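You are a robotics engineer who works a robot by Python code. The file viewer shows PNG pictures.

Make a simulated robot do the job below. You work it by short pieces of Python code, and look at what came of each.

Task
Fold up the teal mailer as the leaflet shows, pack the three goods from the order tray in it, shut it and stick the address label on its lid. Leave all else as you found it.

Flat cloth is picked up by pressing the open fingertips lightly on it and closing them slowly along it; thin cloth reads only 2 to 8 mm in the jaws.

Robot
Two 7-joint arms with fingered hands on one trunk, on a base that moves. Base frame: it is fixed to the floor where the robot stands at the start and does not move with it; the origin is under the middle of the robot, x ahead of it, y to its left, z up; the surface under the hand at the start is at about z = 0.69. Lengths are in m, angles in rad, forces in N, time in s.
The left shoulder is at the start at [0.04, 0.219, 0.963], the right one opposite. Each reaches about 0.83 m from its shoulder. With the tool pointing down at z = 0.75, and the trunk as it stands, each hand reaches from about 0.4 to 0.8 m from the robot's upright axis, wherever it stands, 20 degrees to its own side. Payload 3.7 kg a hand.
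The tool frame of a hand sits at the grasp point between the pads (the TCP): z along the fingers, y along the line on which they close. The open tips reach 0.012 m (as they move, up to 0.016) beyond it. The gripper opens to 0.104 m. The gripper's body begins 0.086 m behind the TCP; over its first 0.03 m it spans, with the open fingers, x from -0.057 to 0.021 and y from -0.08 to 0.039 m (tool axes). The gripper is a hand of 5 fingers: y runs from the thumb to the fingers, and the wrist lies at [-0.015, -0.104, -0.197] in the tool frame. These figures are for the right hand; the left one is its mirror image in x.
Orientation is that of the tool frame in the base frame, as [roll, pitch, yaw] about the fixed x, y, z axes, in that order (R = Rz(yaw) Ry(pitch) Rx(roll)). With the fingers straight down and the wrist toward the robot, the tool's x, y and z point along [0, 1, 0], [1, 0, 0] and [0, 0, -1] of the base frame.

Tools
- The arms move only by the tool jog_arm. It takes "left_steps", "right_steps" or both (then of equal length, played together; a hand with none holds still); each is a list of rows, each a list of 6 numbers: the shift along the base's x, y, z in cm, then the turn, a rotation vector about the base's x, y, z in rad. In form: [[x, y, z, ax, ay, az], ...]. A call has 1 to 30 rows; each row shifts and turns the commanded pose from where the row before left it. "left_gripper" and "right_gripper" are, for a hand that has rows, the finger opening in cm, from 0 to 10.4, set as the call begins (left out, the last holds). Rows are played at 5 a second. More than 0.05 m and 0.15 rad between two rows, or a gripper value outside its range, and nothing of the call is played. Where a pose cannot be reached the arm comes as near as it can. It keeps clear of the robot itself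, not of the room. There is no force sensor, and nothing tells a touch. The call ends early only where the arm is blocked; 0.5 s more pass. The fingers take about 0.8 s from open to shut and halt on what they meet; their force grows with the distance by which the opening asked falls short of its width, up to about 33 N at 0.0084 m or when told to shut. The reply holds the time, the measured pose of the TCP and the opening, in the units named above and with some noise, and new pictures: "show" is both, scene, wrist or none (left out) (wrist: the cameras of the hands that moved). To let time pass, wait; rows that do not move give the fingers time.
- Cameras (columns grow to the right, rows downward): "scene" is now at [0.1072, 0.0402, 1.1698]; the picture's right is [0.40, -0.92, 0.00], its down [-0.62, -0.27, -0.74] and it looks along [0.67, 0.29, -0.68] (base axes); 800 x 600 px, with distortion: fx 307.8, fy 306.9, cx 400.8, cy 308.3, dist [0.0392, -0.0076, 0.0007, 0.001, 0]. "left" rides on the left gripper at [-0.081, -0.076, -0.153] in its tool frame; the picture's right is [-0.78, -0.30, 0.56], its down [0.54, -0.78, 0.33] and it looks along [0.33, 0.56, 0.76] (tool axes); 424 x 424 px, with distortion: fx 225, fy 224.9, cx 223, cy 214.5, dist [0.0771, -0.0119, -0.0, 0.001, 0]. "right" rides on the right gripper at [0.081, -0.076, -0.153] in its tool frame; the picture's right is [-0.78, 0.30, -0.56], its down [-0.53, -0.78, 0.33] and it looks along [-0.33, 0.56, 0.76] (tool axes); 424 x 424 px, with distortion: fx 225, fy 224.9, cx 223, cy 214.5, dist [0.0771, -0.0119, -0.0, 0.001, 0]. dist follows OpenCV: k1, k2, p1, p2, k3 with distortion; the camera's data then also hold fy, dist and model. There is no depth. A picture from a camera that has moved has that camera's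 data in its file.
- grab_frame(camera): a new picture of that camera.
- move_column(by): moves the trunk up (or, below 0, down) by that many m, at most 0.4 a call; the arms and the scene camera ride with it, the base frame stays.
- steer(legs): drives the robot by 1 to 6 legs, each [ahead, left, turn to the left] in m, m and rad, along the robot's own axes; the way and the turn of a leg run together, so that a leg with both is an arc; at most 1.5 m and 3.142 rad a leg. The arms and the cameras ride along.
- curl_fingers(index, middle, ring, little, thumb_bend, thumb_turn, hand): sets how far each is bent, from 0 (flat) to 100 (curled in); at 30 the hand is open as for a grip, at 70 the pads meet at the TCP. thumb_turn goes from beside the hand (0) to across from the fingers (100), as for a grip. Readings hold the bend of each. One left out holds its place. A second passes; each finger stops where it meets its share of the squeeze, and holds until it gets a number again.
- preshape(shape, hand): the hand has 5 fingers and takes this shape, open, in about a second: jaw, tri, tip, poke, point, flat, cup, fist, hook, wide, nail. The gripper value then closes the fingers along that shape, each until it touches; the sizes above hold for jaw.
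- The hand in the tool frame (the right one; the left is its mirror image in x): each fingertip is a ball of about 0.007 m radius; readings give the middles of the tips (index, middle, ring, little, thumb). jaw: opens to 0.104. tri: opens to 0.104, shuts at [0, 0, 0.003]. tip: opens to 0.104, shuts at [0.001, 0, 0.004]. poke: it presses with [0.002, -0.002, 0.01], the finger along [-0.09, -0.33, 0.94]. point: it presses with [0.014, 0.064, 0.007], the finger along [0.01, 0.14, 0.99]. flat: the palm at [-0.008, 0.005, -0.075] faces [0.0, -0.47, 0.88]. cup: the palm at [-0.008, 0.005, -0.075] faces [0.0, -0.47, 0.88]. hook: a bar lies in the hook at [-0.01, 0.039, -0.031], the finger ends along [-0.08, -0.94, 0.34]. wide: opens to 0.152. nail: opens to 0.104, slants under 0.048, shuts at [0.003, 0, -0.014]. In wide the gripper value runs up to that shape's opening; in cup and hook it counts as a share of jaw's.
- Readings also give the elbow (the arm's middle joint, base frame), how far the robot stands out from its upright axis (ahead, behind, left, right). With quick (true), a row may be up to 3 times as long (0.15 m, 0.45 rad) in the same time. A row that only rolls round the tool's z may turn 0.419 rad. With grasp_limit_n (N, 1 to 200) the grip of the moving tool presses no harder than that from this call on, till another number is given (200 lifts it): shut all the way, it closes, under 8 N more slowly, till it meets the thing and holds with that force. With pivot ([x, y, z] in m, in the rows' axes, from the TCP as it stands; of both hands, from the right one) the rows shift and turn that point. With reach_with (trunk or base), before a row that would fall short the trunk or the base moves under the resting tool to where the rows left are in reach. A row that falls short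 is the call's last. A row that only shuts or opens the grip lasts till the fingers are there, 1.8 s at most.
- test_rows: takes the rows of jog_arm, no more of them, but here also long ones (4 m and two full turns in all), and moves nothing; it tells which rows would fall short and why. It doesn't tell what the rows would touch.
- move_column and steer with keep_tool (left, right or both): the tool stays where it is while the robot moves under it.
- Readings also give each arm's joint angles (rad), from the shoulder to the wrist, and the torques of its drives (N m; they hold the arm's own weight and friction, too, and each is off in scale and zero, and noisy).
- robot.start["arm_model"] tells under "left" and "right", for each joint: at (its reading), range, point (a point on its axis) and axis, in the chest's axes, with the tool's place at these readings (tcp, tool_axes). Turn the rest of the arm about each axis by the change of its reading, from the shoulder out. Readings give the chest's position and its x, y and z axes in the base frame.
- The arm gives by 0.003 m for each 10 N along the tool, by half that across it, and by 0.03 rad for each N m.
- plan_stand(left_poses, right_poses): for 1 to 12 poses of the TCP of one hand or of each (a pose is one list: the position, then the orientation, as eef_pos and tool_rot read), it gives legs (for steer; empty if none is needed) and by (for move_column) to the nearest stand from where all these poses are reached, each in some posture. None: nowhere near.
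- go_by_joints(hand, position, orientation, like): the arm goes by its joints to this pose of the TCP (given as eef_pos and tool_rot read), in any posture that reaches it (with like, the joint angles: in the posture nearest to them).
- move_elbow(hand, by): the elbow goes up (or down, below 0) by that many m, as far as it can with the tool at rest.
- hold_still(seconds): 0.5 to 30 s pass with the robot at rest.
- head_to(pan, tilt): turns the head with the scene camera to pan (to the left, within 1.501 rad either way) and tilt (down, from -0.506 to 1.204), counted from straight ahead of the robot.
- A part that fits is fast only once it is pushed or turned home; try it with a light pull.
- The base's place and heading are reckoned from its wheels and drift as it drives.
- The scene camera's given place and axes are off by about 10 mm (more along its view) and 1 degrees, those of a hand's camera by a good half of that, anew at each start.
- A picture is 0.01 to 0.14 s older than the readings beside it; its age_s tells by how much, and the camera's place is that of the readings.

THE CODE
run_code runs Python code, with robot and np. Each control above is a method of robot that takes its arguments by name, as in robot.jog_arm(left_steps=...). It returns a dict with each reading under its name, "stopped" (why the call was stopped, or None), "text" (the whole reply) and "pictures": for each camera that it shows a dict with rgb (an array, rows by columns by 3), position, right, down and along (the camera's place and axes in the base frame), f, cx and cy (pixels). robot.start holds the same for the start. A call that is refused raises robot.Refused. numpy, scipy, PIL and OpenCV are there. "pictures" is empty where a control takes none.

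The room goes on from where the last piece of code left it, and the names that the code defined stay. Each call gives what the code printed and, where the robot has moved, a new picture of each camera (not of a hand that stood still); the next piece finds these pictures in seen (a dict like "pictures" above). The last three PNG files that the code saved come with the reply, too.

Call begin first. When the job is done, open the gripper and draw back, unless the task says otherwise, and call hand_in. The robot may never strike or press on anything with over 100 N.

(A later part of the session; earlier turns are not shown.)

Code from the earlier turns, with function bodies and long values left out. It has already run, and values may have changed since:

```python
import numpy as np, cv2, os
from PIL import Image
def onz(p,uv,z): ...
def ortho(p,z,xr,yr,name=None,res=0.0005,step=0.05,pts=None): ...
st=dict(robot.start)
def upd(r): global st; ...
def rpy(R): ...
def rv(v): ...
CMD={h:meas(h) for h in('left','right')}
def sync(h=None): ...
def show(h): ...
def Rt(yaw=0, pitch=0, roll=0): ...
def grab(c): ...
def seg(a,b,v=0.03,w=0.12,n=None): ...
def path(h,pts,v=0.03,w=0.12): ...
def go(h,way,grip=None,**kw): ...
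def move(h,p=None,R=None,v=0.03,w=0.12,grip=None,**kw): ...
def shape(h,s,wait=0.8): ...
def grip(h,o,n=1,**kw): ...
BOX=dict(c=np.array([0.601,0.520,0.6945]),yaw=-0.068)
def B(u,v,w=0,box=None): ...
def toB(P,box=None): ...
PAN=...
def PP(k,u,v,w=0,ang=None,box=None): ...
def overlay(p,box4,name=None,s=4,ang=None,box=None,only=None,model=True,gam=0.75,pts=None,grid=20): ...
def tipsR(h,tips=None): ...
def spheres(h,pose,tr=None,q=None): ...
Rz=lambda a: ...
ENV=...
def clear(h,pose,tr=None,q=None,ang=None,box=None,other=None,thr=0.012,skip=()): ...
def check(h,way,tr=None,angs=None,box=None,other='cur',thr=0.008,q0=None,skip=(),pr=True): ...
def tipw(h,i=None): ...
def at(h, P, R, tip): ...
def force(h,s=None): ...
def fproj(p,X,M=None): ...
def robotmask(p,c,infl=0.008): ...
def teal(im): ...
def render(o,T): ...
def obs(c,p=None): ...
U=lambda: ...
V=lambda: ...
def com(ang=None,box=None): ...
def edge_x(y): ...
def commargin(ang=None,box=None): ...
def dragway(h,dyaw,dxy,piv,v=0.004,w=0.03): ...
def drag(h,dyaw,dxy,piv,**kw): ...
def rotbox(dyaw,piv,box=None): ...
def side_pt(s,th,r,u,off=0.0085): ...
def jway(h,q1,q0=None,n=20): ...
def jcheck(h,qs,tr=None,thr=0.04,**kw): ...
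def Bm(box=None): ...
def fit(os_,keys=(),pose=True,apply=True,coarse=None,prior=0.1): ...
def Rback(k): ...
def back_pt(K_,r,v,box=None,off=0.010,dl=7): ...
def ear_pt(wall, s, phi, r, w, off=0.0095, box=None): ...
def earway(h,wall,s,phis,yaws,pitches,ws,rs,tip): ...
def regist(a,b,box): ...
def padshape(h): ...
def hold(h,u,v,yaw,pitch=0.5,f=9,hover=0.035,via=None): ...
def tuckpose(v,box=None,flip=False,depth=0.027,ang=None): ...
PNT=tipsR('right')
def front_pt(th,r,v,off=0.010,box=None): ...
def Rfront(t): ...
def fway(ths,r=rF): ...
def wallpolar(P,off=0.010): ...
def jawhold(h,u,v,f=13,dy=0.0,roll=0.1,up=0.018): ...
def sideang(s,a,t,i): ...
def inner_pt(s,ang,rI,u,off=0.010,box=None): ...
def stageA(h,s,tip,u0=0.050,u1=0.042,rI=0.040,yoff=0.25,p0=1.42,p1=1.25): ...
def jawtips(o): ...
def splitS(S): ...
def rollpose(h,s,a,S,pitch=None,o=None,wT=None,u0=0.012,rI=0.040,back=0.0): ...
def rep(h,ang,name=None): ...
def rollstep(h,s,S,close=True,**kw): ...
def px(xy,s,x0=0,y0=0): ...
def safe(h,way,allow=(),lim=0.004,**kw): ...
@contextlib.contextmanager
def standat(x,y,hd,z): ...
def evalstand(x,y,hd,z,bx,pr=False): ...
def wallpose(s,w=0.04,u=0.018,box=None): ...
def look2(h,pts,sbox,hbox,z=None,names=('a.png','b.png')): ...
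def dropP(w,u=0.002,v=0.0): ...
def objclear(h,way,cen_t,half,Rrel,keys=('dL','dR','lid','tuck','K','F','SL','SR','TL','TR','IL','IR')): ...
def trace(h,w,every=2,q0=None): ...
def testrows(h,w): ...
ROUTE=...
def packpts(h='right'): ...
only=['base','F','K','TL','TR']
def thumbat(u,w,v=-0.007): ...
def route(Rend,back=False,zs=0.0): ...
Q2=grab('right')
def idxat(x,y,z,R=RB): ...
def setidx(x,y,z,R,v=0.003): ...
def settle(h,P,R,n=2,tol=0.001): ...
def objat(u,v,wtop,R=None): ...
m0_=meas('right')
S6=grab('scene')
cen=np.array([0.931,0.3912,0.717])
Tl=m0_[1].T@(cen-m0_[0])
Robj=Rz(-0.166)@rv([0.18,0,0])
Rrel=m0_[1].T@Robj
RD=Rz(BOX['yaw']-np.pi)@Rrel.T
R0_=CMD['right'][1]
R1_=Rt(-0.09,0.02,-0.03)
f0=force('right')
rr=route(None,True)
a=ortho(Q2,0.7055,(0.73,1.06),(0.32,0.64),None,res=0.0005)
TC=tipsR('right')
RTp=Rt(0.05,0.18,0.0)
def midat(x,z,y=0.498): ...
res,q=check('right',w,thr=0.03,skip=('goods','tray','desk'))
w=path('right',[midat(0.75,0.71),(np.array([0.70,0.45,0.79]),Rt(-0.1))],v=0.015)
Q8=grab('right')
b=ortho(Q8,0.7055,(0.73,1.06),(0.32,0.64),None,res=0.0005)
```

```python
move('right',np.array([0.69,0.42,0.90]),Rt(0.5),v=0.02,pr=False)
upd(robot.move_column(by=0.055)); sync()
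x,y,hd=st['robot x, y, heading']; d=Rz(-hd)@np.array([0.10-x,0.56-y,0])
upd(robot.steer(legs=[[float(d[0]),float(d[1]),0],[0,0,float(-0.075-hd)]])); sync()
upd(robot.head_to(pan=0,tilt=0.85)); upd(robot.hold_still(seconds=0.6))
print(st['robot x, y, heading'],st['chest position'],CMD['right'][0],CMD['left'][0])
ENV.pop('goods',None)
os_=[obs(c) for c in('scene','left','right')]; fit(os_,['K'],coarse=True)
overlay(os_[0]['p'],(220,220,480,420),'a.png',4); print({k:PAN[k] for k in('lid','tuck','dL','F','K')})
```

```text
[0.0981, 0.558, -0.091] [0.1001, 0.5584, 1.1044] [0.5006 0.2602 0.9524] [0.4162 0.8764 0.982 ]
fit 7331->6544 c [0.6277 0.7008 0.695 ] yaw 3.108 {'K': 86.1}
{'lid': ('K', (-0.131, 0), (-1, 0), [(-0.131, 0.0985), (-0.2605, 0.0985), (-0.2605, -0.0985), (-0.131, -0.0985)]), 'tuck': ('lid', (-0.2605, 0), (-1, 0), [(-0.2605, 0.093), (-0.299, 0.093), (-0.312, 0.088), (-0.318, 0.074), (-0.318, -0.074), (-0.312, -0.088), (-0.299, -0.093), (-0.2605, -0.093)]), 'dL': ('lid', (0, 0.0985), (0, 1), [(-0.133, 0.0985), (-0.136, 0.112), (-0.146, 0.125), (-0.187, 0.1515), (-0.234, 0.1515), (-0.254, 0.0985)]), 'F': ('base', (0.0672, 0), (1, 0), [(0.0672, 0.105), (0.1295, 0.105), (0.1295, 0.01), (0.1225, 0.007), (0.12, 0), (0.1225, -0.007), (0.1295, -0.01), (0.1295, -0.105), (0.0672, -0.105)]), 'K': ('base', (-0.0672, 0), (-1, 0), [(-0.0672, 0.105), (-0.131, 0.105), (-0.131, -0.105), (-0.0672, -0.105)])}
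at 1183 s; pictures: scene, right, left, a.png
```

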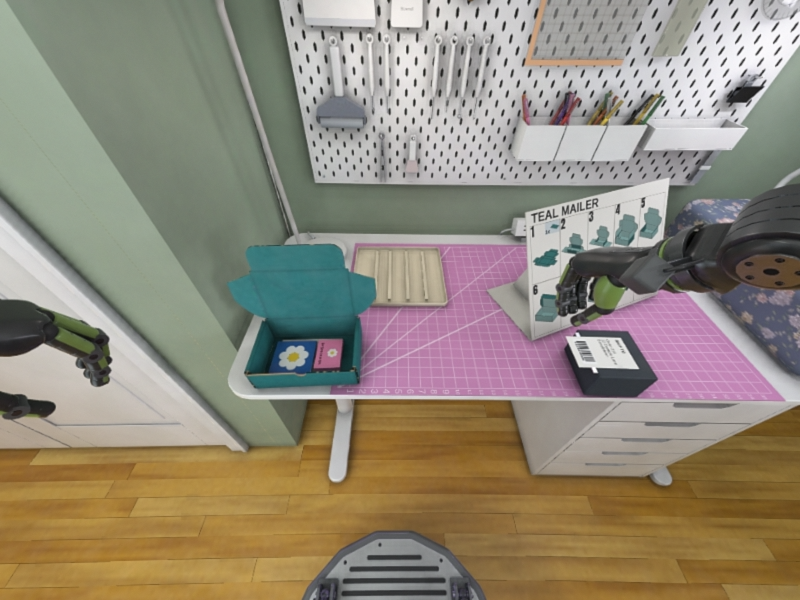

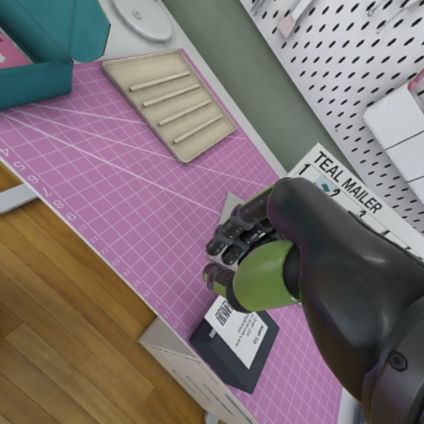

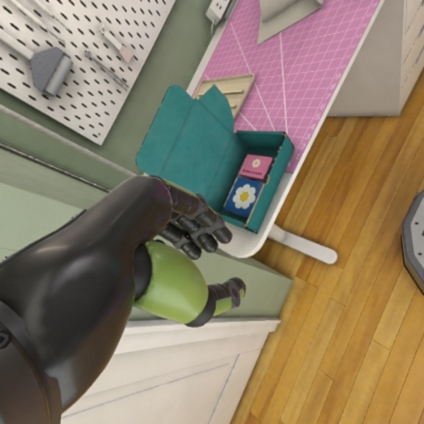

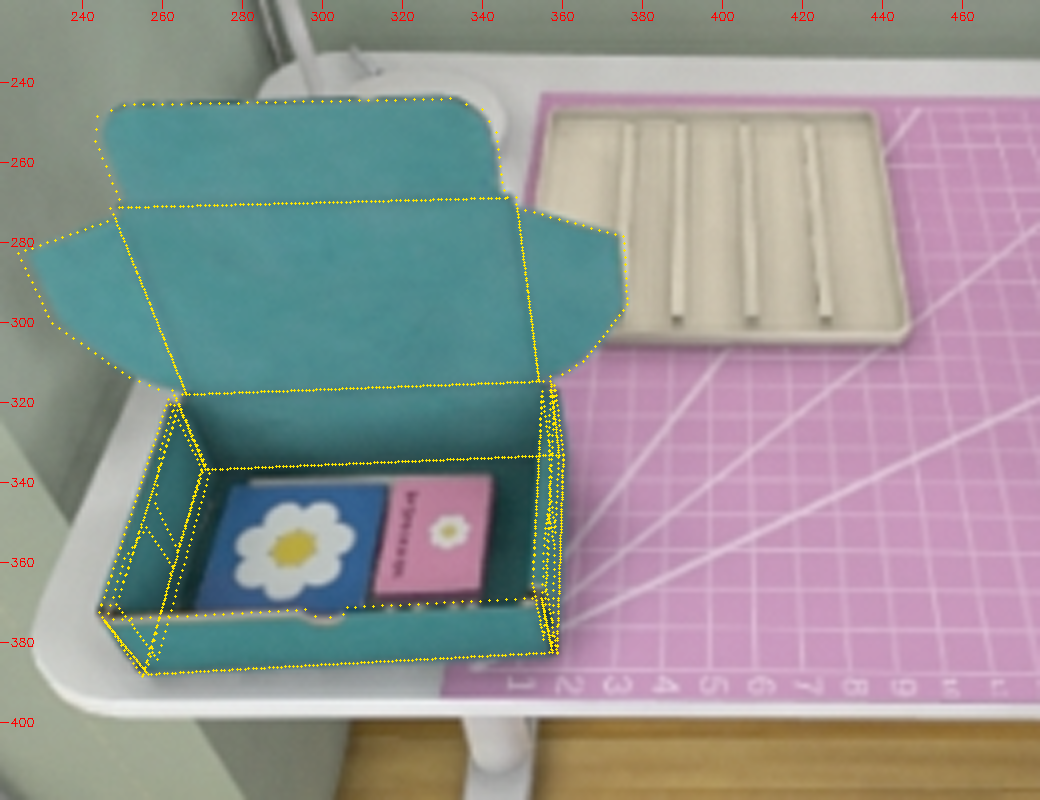

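```python
names=['upd','meas','sync','show','Rt','move','seg','path','go','play','settle','grip','shape','padshape','jawhold','probe','force','gbj','ik','iks','margin','trace','testrows','at','tipsR','tipw','B','toB','U','V','PP','frames','polys','tuckpose','wallpose','rotbox','check','safe','clear','spheres','cur','objclear','grab','proj','onz','tri','px','ortho','crop','overlay','look2','obs','fit','jawtips','jway','jcheck','standat','commargin']
p=grab('scene')
overlay(p,(0,0,800,600),'a.png',s=1.5,model=False,grid=50)
overlay(p,(150,120,450,420),'b.png',s=3)
show('left');show('right')
```

```text
left t 1182.7 pos [0.4161 0.8765 0.982 ] err mm [-0.1  0.1  0. ] rot err [0.    0.    0.002] open 0.0287 q [0.922, 2.105, -0.834, 2.349, 2.143, -0.85, -0.403]
right t 1182.7 pos [0.5009 0.2604 0.9524] err mm [0.3 0.2 0. ] rot err [-0.002  0.001  0.002] open 0.0072 q [1.934, 1.326, -1.805, 2.222, 1.335, -1.075, 0.651]
at 1183 s; pictures: a.png, b.png
```

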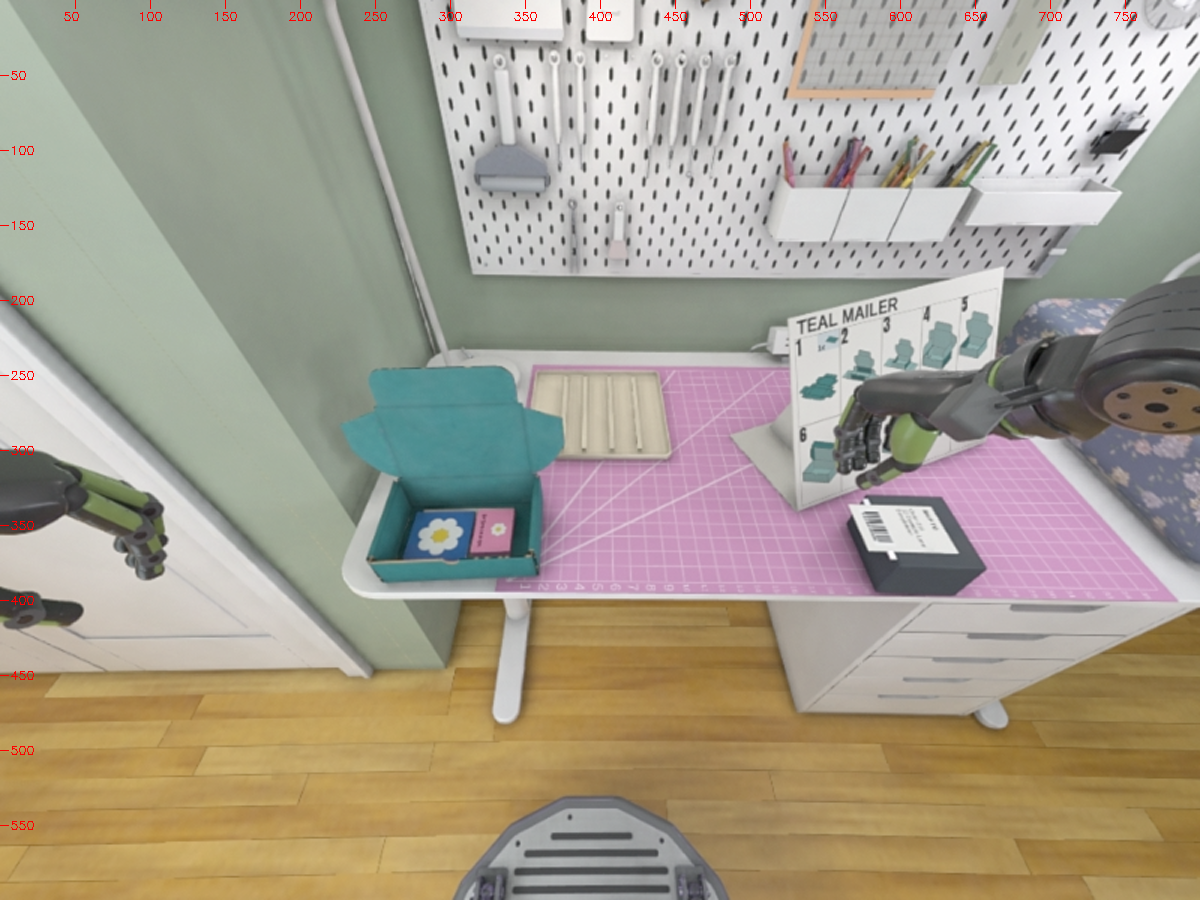

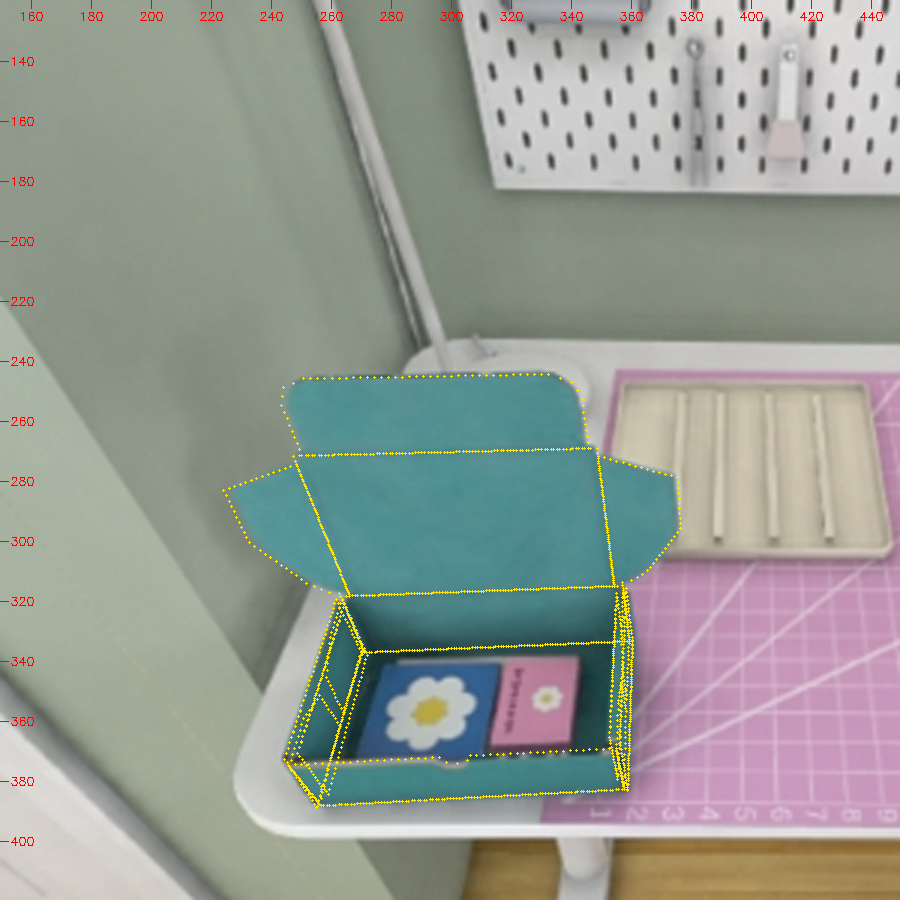

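```python
W=wallpose(1)
up=(W[0]+[0,0,0.07],W[1])
way=path('right',[(np.array([0.53,0.45,0.90]),Rt(1.0)),up],v=0.03)
tr=jawtips(0.04)
check('right',way,tr=tr,thr=0.03)
trace('right',way,4)
way2=seg(up,W,v=0.01)
check('right',way+way2,tr=tr,thr=0.015)
goal=dict(c=np.array([0.607,0.52,0.695]),yaw=3.064)
W2=wallpose(1,box=goal)
trace('right',way+way2+seg(W,W2,v=0.01),8)
testrows('right',way+way2+seg(W,W2,v=0.01))
```

```text
right n 14 margin 0.30 ikerr 0.0000 {}
0 [0.505 0.287 0.945] [ 1.86  1.26 -1.76  2.22  1.34 -1.03  0.61] m0.30 e0.000
4 [0.522 0.396 0.915] [ 1.63  0.96 -1.62  2.1   1.41 -0.94  0.33] m0.41 e0.000
8 [0.552 0.492 0.873] [ 1.46  0.63 -1.54  1.81  1.52 -0.92 -0.08] m0.71 e0.000
12 [0.595 0.576 0.819] [ 1.3   0.27 -1.44  1.32  1.66 -1.01 -0.62] m0.67 e0.000
13 [0.606 0.597 0.805] [ 1.27  0.16 -1.41  1.16  1.69 -1.05 -0.77] m0.56 e0.000
right n 21 margin 0.30 ikerr 0.0000 {'midT~IL': (14, 20), 'idxT~IL': (14, 20), 'midT~TL': (14, 17), 'idxT~TL': (14, 17)}
0 [0.505 0.287 0.945] [ 1.86  1.26 -1.76  2.22  1.34 -1.03  0.61] m0.30 e0.000
8 [0.552 0.492 0.873] [ 1.46  0.63 -1.54  1.81  1.52 -0.92 -0.08] m0.71 e0.000
16 [0.606 0.597 0.775] [ 1.19  0.14 -1.37  1.11  1.63 -1.05 -0.81] m0.54 e0.000
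24 [0.601 0.559 0.735] [ 1.07  0.21 -1.28  1.14  1.54 -1.07 -0.89] m0.61 e0.000
32 [0.59  0.483 0.735] [ 1.    0.41 -1.19  1.29  1.54 -1.12 -0.94] m0.81 e0.000
39 [0.581 0.417 0.735] [ 0.95  0.56 -1.12  1.36  1.58 -1.16 -1.02] m0.84 e0.000
every row is in reach
at 1183 s; pictures: scene
```

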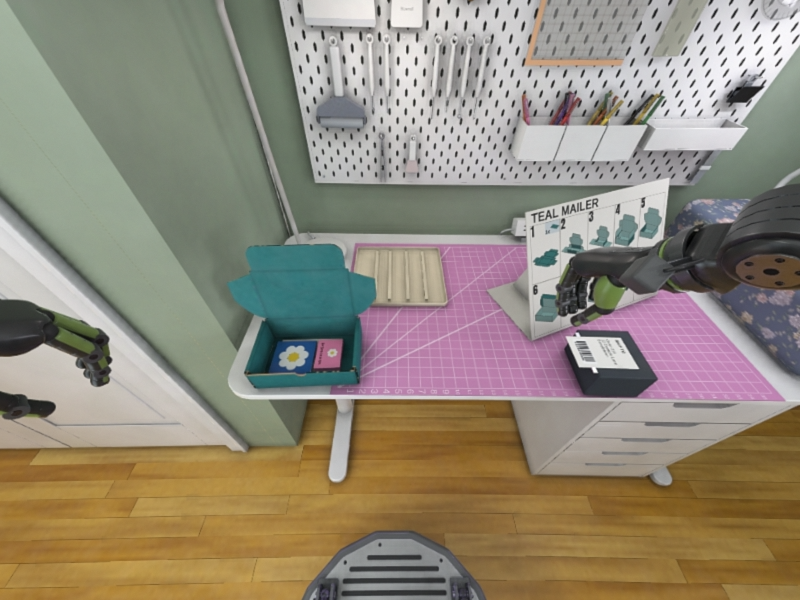

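```python
go('right',way,grip=4.0)
go('right',way2)
grip('right',0,n=5,grasp_limit_n=12)
show('right')
print(np.round(toB(tipw('right'))*1000,1))
p=grab('scene'); overlay(p,(200,200,500,420),'b.png',s=3)
```

```text
right t 1186.5 pos [0.607  0.596  0.8021] err mm [ 0.8 -0.7 -2.9] rot err [-0.004  0.001 -0.001] open 0.0377 q [1.396, 0.178, -1.632, 1.175, 1.897, -0.922, -0.799]
right t 1188.4 pos [0.6082 0.5977 0.7358] err mm [2.  1.  0.8] rot err [-0.004  0.001 -0.003] open 0.0377 q [1.265, 0.126, -1.649, 1.04, 1.88, -0.86, -0.922]
right t 1190.5 pos [0.608  0.5976 0.7357] err mm [1.8 0.9 0.7] rot err [-0.004  0.001 -0.001] open 0.0024 q [1.265, 0.124, -1.649, 1.04, 1.88, -0.86, -0.923]
[[ 23.2  95.5  36.5]
 [  4.6  95.5  37.2]
 [-12.1  97.6  40.9]
 [-26.9  98.1  51.8]
 [ 17.2 114.8  37.7]]
at 1191 s; pictures: scene, right, b.png
```

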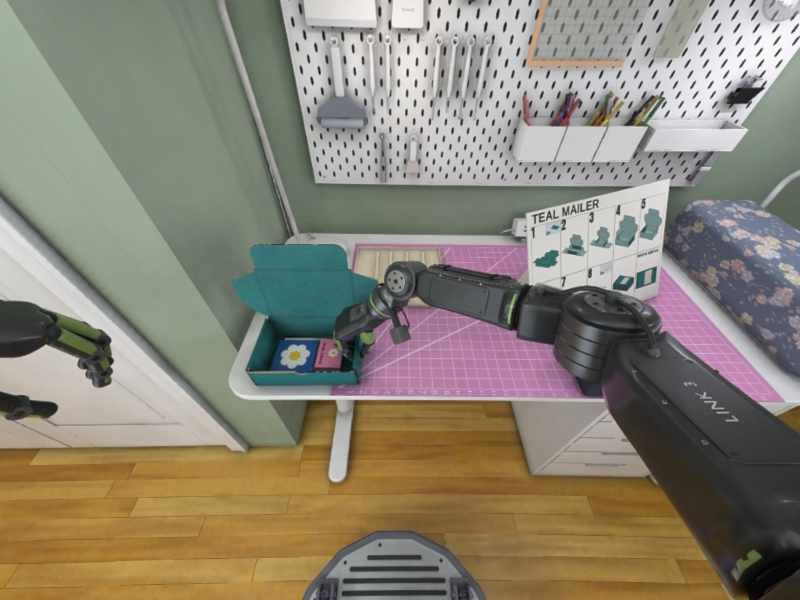

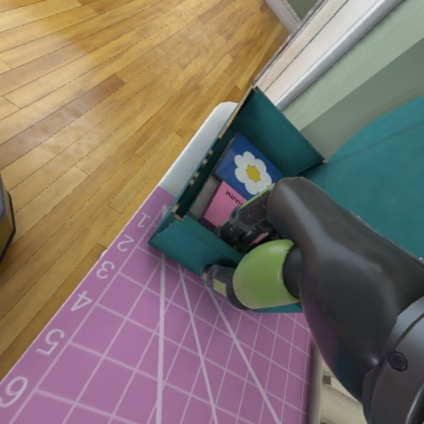

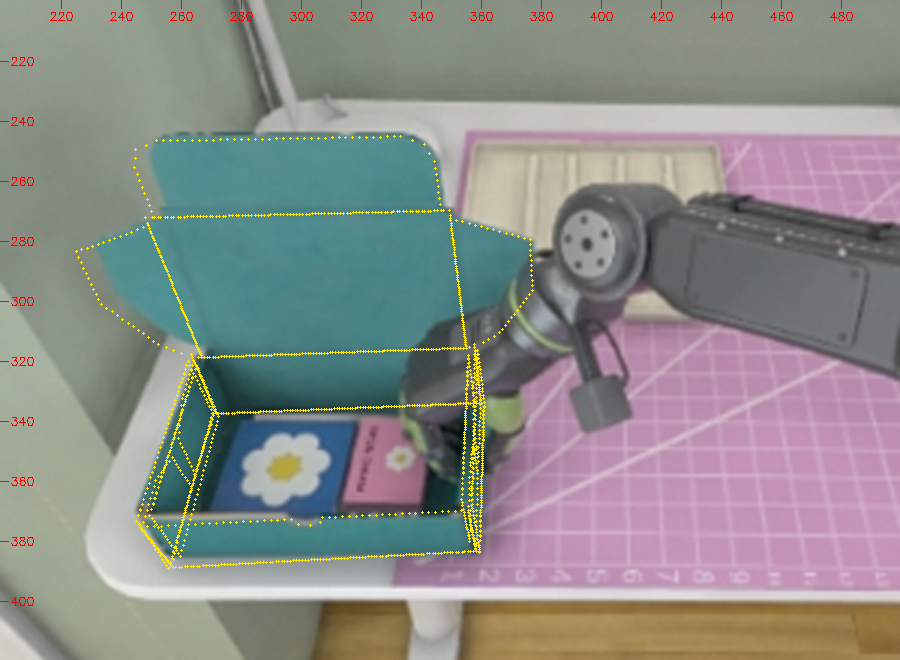

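```python
fit([obs('scene')],[],coarse=True)
b0=dict(BOX); p0,R0_=CMD['right']
goal=dict(c=np.array([0.609,0.52,0.695]),yaw=3.064)
dy=goal['yaw']-b0['yaw']
p1=goal['c']+Rz(dy)@(p0-b0['c']); R1=Rz(dy)@R0_
print(p0,p1,dy)
go('right',seg((p0,R0_),(p1,R1),v=0.008))
BOX.update(goal)
grip('right',4.0,n=4)
move('right',CMD['right'][0]+[0,0,0.07],v=0.012)
way=path('right',[(np.array([0.52,0.30,0.90]),Rt(0.8))],v=0.03)
go('right',safe('right',way,tr=jawtips(0.04)))
fit([obs('scene')],['lid'],coarse=True)
p=grab('scene'); overlay(p,(280,200,560,420),'b.png',s=3.5)
```

```text
fit 4274->3785 c [0.6308 0.6986 0.695 ] yaw 3.065 {}
[0.6062 0.5967 0.735 ] [0.5844 0.4181 0.735 ] -0.0005397543199596733
right t 1195.5 pos [0.5861 0.4166 0.7345] err mm [ 1.7 -1.5 -0.5] rot err [-0.002  0.001 -0.003] open 0.0015 q [1.251, 0.592, -1.62, 1.316, 1.972, -0.93, -1.147]
right t 1199.2 pos [0.5852 0.419  0.8044] err mm [ 0.8  0.9 -0.6] rot err [-0.004  0.001 -0.003] open 0.0386 q [1.384, 0.639, -1.607, 1.422, 1.993, -1.009, -1.031]
right n 7 margin 0.49 ikerr 0.0000 {}
right t 1201.1 pos [0.5227 0.297  0.9003] err mm [ 2.7 -3.   0.3] rot err [-0.002  0.005  0.   ] open 0.0386 q [1.618, 1.203, -1.656, 2.005, 1.641, -0.89, -0.115]
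fit 4005->3147 c [0.6169 0.5184 0.695 ] yaw 2.996 {'lid': -0.4}
at 1201 s; pictures: scene, right, b.png
```

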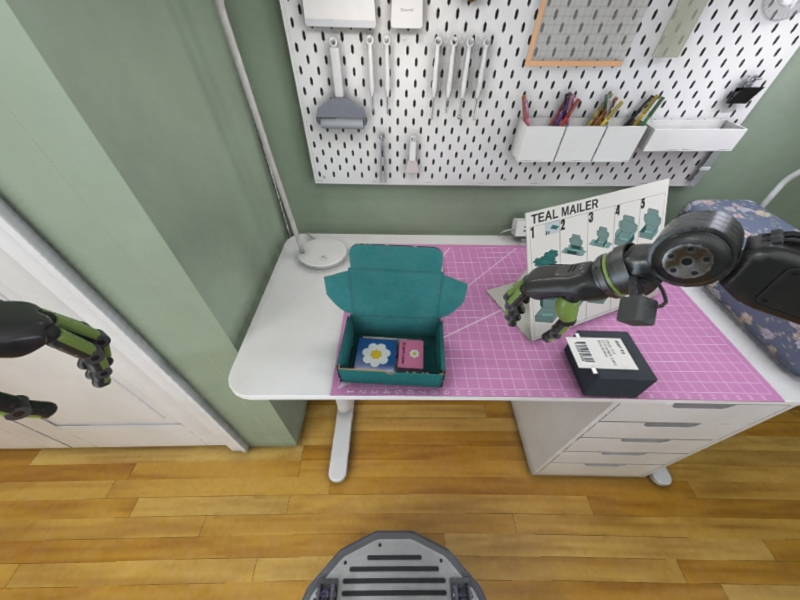

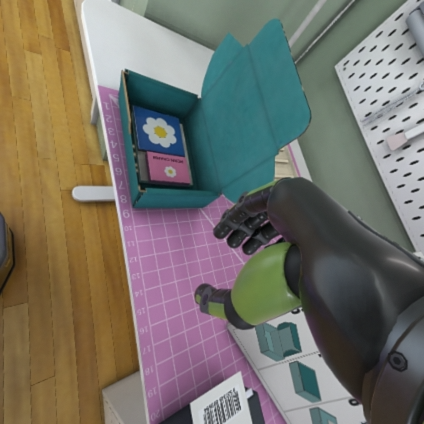

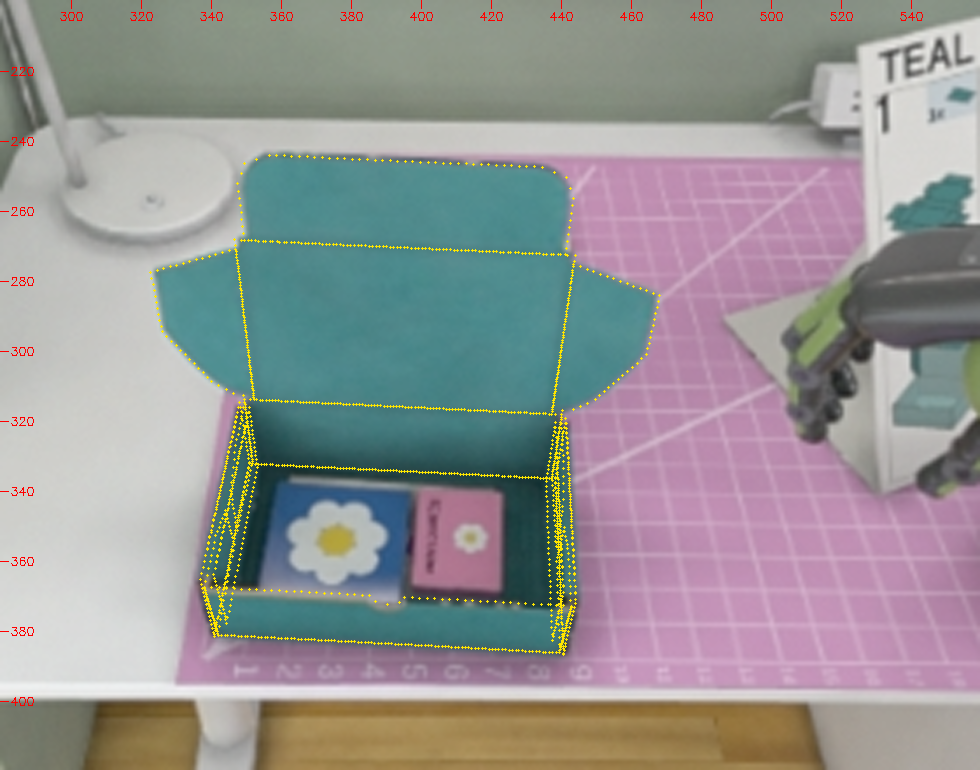

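```python
fit([obs('scene'),obs('right')],['K','lid','tuck'])
TP=tuckpose(0.05,flip=True,depth=0.035)
print(TP[0],rpy(TP[1]),toB(TP[0]))
wl=path('left',[(np.array([0.55,0.66,1.04]),Rt(-0.3)),(TP[0]+[0,0,0.065],TP[1])],v=0.03)
wl2=seg(wl[-1],TP,v=0.01)
res,qL=check('left',wl+wl2,tr=jawtips(0.04),thr=0.02)
trace('left',wl+wl2,4)
oL=spheres('left',TP,jawtips(0.0),qL)
def sweep(side,R,u0=-0.222,r0=0.044,r1=0.036,ths=np.arange(-10,135,8)):
    k='dL' if side>0 else 'dR'; h='right' if side>0 else 'left'
    way=[];an=[]
    for t in ths:
        r=r0+(r1-r0)*np.clip(t/130,0,1)
        a={k:float(t)}; P=PP(k,u0,side*(0.0985+r),-0.010,a)
        RR_=R(t) if callable(R) else R
        way.append(at(h,P,RR_,PNT[0])); an.append({k:max(0.,float(t))})
    return way,an
by=BOX['yaw']-np.pi
out=[]
for yaw in (0.7,0.9,1.1,1.3,1.5):
  for pit in (0.3,0.5,0.7,0.9):
    for rol in (-0.3,0,0.3):
        way,an=sweep(1,Rt(by+yaw,pit,rol),ths=np.arange(0,135,16))
        m={}
        for w,a in zip(way,an):
            for k,d in clear('right',w,PNT,None,a,None,oL,0.05).items():
                if k=='idxT~dL': continue
                m[k]=min(m.get(k,9),d)
        kk=sorted(m,key=m.get)
        out.append((m[kk[0]],yaw,pit,rol,[(k,round(m[k]*1000)) for k in kk[:4]]))
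for o in sorted(out,key=lambda x:-x[0])[:14]: print(o[1:])
```

```text
fit 9297->9177 c [0.617  0.5181 0.695 ] yaw 2.989 {'K': 87.3, 'lid': -3.3, 'tuck': 2.7}
[0.6951 0.4555 0.9099] [-3.1416  0.      1.4184] [-0.0868  0.05    0.2149]
left n 25 margin 0.12 ikerr 0.0000 {'thbT~tuck': (18, 24), 'midT~tuck': (18, 20), 'idxT~tuck': (18, 20), 'ringT~tuck': (19, 20)}
0 [0.431 0.852 0.988] [ 0.85  2.02 -0.72  2.37  2.02 -0.85 -0.18] m0.14 e0.000
4 [0.491 0.756 1.014] [ 1.    1.15 -0.45  2.36  1.42 -1.63  0.62] m0.16 e0.000
8 [0.55 0.66 1.04] [ 1.52  0.8  -1.02  2.14  1.24 -1.71  1.  ] m0.30 e0.000
12 [0.615 0.569 1.011] [ 1.66  0.52 -1.35  1.83  1.12 -1.54  1.13] m0.47 e0.000
16 [0.679 0.478 0.982] [ 1.67  0.19 -1.49  1.37  1.07 -1.4   1.12] m0.59 e0.000
20 [0.695 0.455 0.947] [ 1.62  0.1  -1.53  1.24  1.03 -1.33  1.13] m0.50 e0.000
24 [0.695 0.455 0.91 ] [ 1.55  0.11 -1.55  1.24  0.96 -1.29  1.16] m0.51 e0.000
(1.1, 0.3, 0.3, [('idx~dL', 3), ('thbT~dL', 19), ('idx~lid', 21), ('idx~tuck', 23)])
(1.3, 0.3, 0.3, [('idx~dL', 3), ('palm~leaf', 10), ('idx~lid', 17), ('idx~tuck', 19)])
(1.1, 0.5, 0.3, [('idx~dL', 2), ('thbT~dL', 21), ('idx~lid', 24), ('idxT~lid', 25)])
(0.9, 0.3, 0.3, [('idx~dL', 2), ('thbT~dL', 18), ('idx~lid', 25), ('idxT~lid', 25)])
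(1.3, 0.5, 0.3, [('palm~leaf', 2), ('idx~dL', 4), ('idx~lid', 20), ('thbT~dL', 23)])
(1.1, 0.7, 0.3, [('idx~dL', 1), ('palm~leaf', 18), ('thbT~dL', 22), ('idx~lid', 25)])
(1.1, 0.9, 0.3, [('idx~dL', 1), ('palm~leaf', 8), ('wrist~label', 12), ('wrist~printer', 14)])
(1.5, 0.3, 0, [('idx~dL', 1), ('thbT~dL', 21), ('palm~leaf', 24), ('idx~lid', 25)])
(0.7, 0.3, 0.3, [('idx~dL', 1), ('thbT~dL', 18), ('idx~lid', 26), ('idxT~lid', 26)])
(1.5, 0.5, 0, [('idx~dL', 1), ('palm~leaf', 13), ('thbT~dL', 23), ('idx~lid', 26)])
(1.5, 0.7, 0, [('idx~dL', 1), ('palm~leaf', 1), ('flange~leaf', 23), ('thbT~dL', 24)])
(0.9, 0.5, 0.3, [('idx~dL', 1), ('thbT~dL', 20), ('idx~lid', 26), ('idxT~lid', 26)])
(1.3, 0.3, 0, [('idx~dL', 0), ('thbT~dL', 19), ('idxT~lid', 26), ('idx~lid', 27)])
(0.9, 0.7, 0.3, [('idx~dL', -1), ('thbT~dL', 20), ('idxT~lid', 26), ('idx~lid', 27)])
at 1201 s; pictures: none, as the robot has not moved
```

```python
Rs=Rt(by+1.1,0.35,0.25)
wayS,anS=sweep(1,Rs,ths=np.arange(-16,135,4))
pre=(wayS[0][0]+V()*0.04+[0,0,0.03],Rs)
wr=path('right',[(np.array([0.58,0.30,0.93]),Rt(0.9,0.2,0.1)),pre,wayS[0]],v=0.02)
res,qR=check('right',wr,tr=PNT,thr=0.04,other=oL)
trace('right',wr,3)
check('right',wayS,tr=PNT,angs=anS,thr=0.04,other=oL,q0=qR)
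trace('right',wayS,6,q0=qR)
testrows('right',wr+wayS); testrows('left',wl+wl2)
print(V(),U())
```

```text
right n 14 margin 0.57 ikerr 0.0000 {'idxT~dL': (12, 12), 'idx~dL': (14, 13), 'thbT~dL': (15, 13), 'palm~leaf': (21, 10), 'lit~leaf': (28, 10), 'litT~leaf': (29, 10), 'thb~dL': (30, 13), 'idxT~lid': (37, 13), 'ring~leaf': (39, 10), 'ringT~leaf': (40, 10), 'mid~dL': (40, 13)}
0 [0.535 0.3   0.908] [ 1.57  1.19 -1.6   1.95  1.72 -0.87 -0.21] m0.57 e0.000
3 [0.58 0.3  0.93] [ 1.43  1.11 -1.4   1.7   2.   -0.9  -0.54] m0.81 e0.000
6 [0.617 0.288 0.896] [ 1.24  0.98 -1.23  1.43  2.11 -0.98 -0.79] m0.75 e0.000
9 [0.655 0.276 0.863] [ 1.11  0.79 -1.04  1.06  2.13 -1.16 -1.01] m0.73 e0.000
12 [0.671 0.298 0.832] [ 1.04  0.65 -0.9   0.92  2.03 -1.2  -1.07] m0.81 e0.000
13 [0.673 0.311 0.822] [ 1.01  0.62 -0.87  0.93  1.99 -1.18 -1.06] m0.82 e0.000
right n 38 margin 0.78 ikerr 0.0000 {'idxT~dL': (1, 19), 'idx~dL': (2, 4), 'thbT~dL': (15, 0), 'idx~lid': (22, 37), 'idxT~lid': (24, 37), 'idx~tuck': (24, 37), 'palm~leaf': (26, 0), 'thb~dL': (30, 0), 'idx~OTHER': (31, 37), 'idxT~tuck': (32, 37), 'idxT~OTHER': (33, 37), 'mid~dL': (38, 37), 'mid~lid': (38, 37)}
0 [0.673 0.311 0.822] [ 1.    0.61 -0.84  0.93  1.96 -1.2  -1.05] m0.81 e0.000
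6 [0.655 0.309 0.824] [ 0.9   0.64 -0.7   1.05  1.86 -1.23 -0.98] m0.78 e0.000
12 [0.638 0.315 0.826] [ 0.82  0.66 -0.62  1.18  1.8  -1.23 -0.92] m0.78 e0.000
18 [0.626 0.327 0.827] [ 0.76  0.66 -0.57  1.28  1.76 -1.22 -0.86] m0.79 e0.000
24 [0.619 0.343 0.828] [ 0.73  0.65 -0.56  1.34  1.72 -1.2  -0.8 ] m0.80 e0.000
30 [0.62  0.359 0.828] [ 0.73  0.63 -0.56  1.37  1.68 -1.19 -0.77] m0.82 e0.000
36 [0.626 0.373 0.828] [ 0.74  0.59 -0.57  1.36  1.66 -1.18 -0.75] m0.83 e0.000
37 [0.628 0.375 0.828] [ 0.75  0.59 -0.57  1.35  1.65 -1.18 -0.75] m0.83 e0.000
every row is in reach
every row is in reach
[-0.1518 -0.9884  0.    ] [-0.9884  0.1518  0.    ]
at 1201 s; pictures: scene
```

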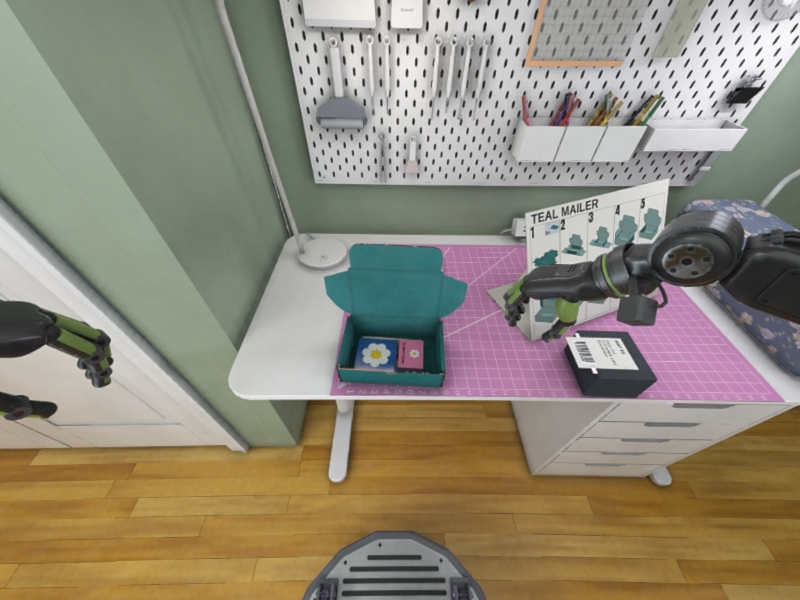

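```python
wl=path('left',[(np.array([0.47,0.84,1.0]),Rt(-0.7)),(np.array([0.57,0.68,1.03]),Rt(-0.35)),(TP[0]+[0,0,0.065],TP[1])],v=0.02,w=0.08)
safe('left',wl,tr=jawtips(0.04)); trace('left',wl,4)
go('left',wl,grip=4.0)
go('left',seg(CMD['left'],(TP[0]+[0,0,0.02],TP[1]),v=0.01))
p=grab('left'); overlay(p,(0,0,424,424),'a.png',s=2.3,only=['lid','tuck','dL','dR'],pts=tipw('left'))
c_,h_,R_=ENV['leaf']; cs=np.array([c_+R_@(h_*np.array([0,a,b])) for a in(-1,1) for b in(-1,1)]); print(cs)
p=grab('scene'); overlay(p,(280,140,700,420),'b.png',s=2.5,only=['lid','tuck','dL','dR'],pts=cs)
```

```text
left n 28 margin 0.19 ikerr 0.0000 {}
0 [0.43  0.867 0.986] [ 0.91  2.03 -0.79  2.33  2.08 -0.87 -0.32] m0.19 e0.000
4 [0.48  0.824 1.003] [ 0.77  1.65 -0.44  2.27  1.76 -1.14  0.12] m0.24 e0.000
8 [0.52  0.76  1.015] [ 1.08  1.16 -0.58  2.25  1.42 -1.56  0.52] m0.27 e0.000
12 [0.56  0.696 1.027] [ 1.41  0.92 -0.94  2.13  1.26 -1.62  0.8 ] m0.38 e0.000
16 [0.597 0.632 1.018] [ 1.59  0.73 -1.22  1.97  1.18 -1.55  0.97] m0.46 e0.000
20 [0.633 0.568 1.002] [ 1.67  0.52 -1.39  1.76  1.13 -1.47  1.08] m0.54 e0.000
24 [0.668 0.504 0.987] [ 1.69  0.29 -1.49  1.49  1.1  -1.4   1.12] m0.61 e0.000
27 [0.695 0.455 0.975] [ 1.68  0.1  -1.52  1.22  1.08 -1.36  1.1 ] m0.50 e0.000
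left t 1207.3 pos [0.6965 0.454  0.9749] err mm [ 1.4 -1.5  0. ] rot err [ 0.005  0.001 -0.   ] open 0.0377 q [1.44, 0.023, -1.108, 1.206, 0.723, -1.576, 0.927]
left t 1208.6 pos [0.6952 0.4554 0.9302] err mm [ 0.1 -0.1  0.3] rot err [ 0.004 -0.002 -0.   ] open 0.0377 q [1.353, 0.044, -1.143, 1.248, 0.667, -1.525, 0.963]
[[ 0.7659 -0.2161  0.687 ]
 [ 0.8982 -0.1752  0.953 ]
 [ 0.6418  0.1852  0.687 ]
 [ 0.7741  0.2261  0.953 ]]
at 1209 s; pictures: scene, left, a.png, b.png
```

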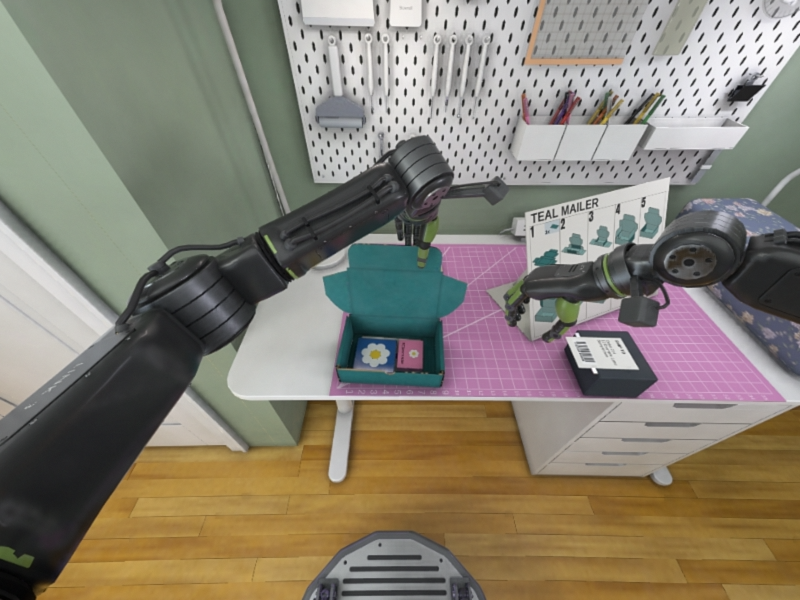

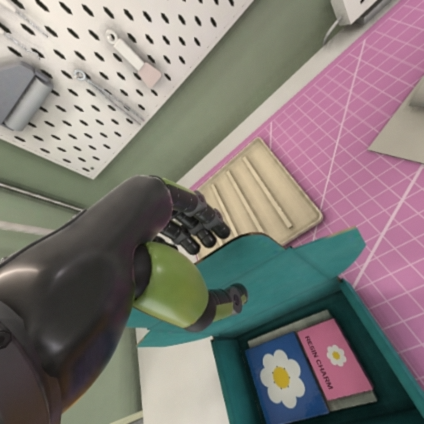

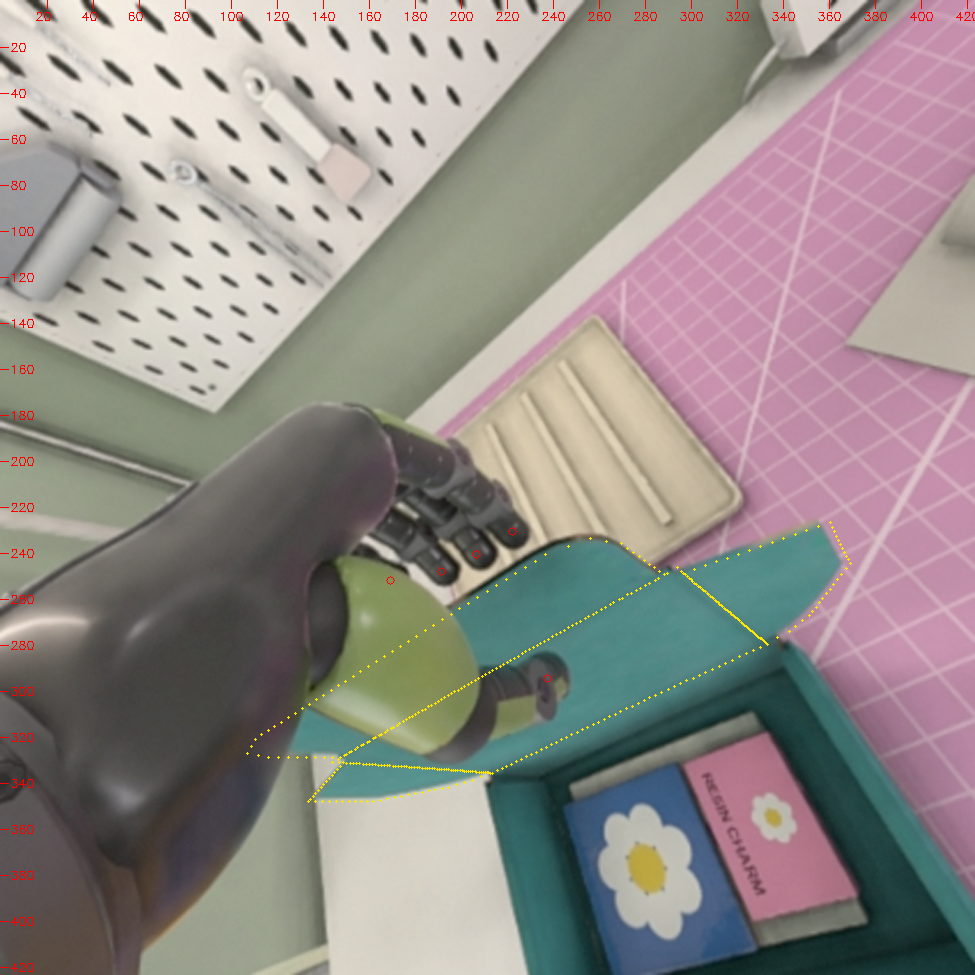

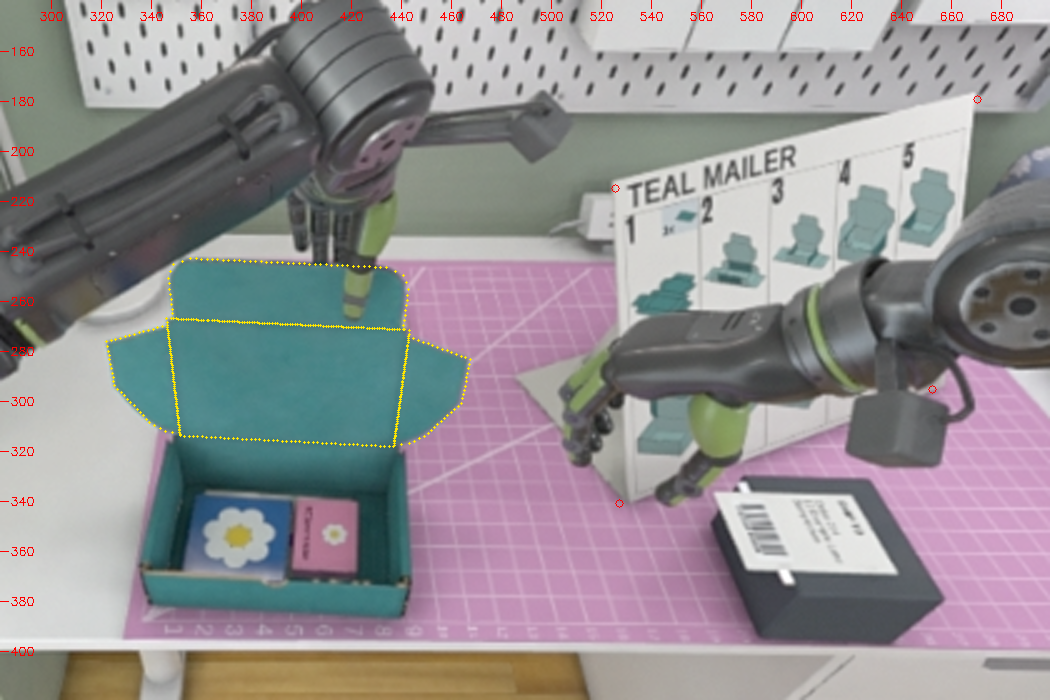

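```python
go('left',seg(CMD['left'],TP,v=0.008),pr=False)
grip('left',0,n=5,grasp_limit_n=30); show('left')
print(np.round(toB(tipw('left'))*1000,1))
shape('right','point')
print(tipsR('right'))
fit([obs('scene'),obs('left')],['lid','tuck'])
Rs=Rt(BOX['yaw']-np.pi+1.1,0.3,0.15)
wayS,anS=sweep(1,Rs,ths=np.arange(-16,135,4))
pre=(wayS[0][0]+V()*0.02+[0,0,0.07],Rs)
pre0=(pre[0]+U()*0.07+[0,0,0.02],Rs)
wr=path('right',[pre0,pre,wayS[0]],v=0.015)
go('right',safe('right',wr,thr=0.04))
p=grab('right'); overlay(p,(0,0,424,424),'a.png',s=2.3,only=['lid','tuck','dL','dR'],pts=tipw('right'))
```

```text
left t 1212.4 pos [0.6971 0.4544 0.9102] err mm [ 2.  -1.1  0.3] rot err [-0.001 -0.    -0.001] open 0.0001 q [1.326, 0.054, -1.175, 1.248, 0.66, -1.484, 0.981]
[[-92.6  57.1 211.6]
 [-91.3  41.5 213.4]
 [-90.8  22.9 215.5]
 [-90.7   7.6 227.5]
 [-81.   51.5 211.9]]
[[ 0.0144  0.0625 -0.0002]
 [-0.0099 -0.007  -0.0577]
 [-0.0252 -0.0102 -0.0626]
 [-0.0369 -0.0094 -0.0669]
 [ 0.018   0.0307 -0.0274]]
fit 17833->14738 c [0.6153 0.5127 0.695 ] yaw 3.072 {'lid': -1.2, 'tuck': 4.5}
right n 17 margin 0.56 ikerr 0.0000 {'idxT~dL': (11, 15), 'idx~dL': (13, 16), 'thbT~dL': (13, 16), 'palm~leaf': (26, 16), 'thb~dL': (29, 16), 'idxT~lid': (37, 16), 'mid~dL': (39, 16)}
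right t 1219.2 pos [0.6856 0.311  0.8276] err mm [1.  1.1 0.5] rot err [-0.004  0.003  0.003] open 0.0 q [1.288, 0.679, -1.428, 0.927, 2.358, -1.037, -1.201]
at 1219 s; pictures: scene, right, left, a.png
```

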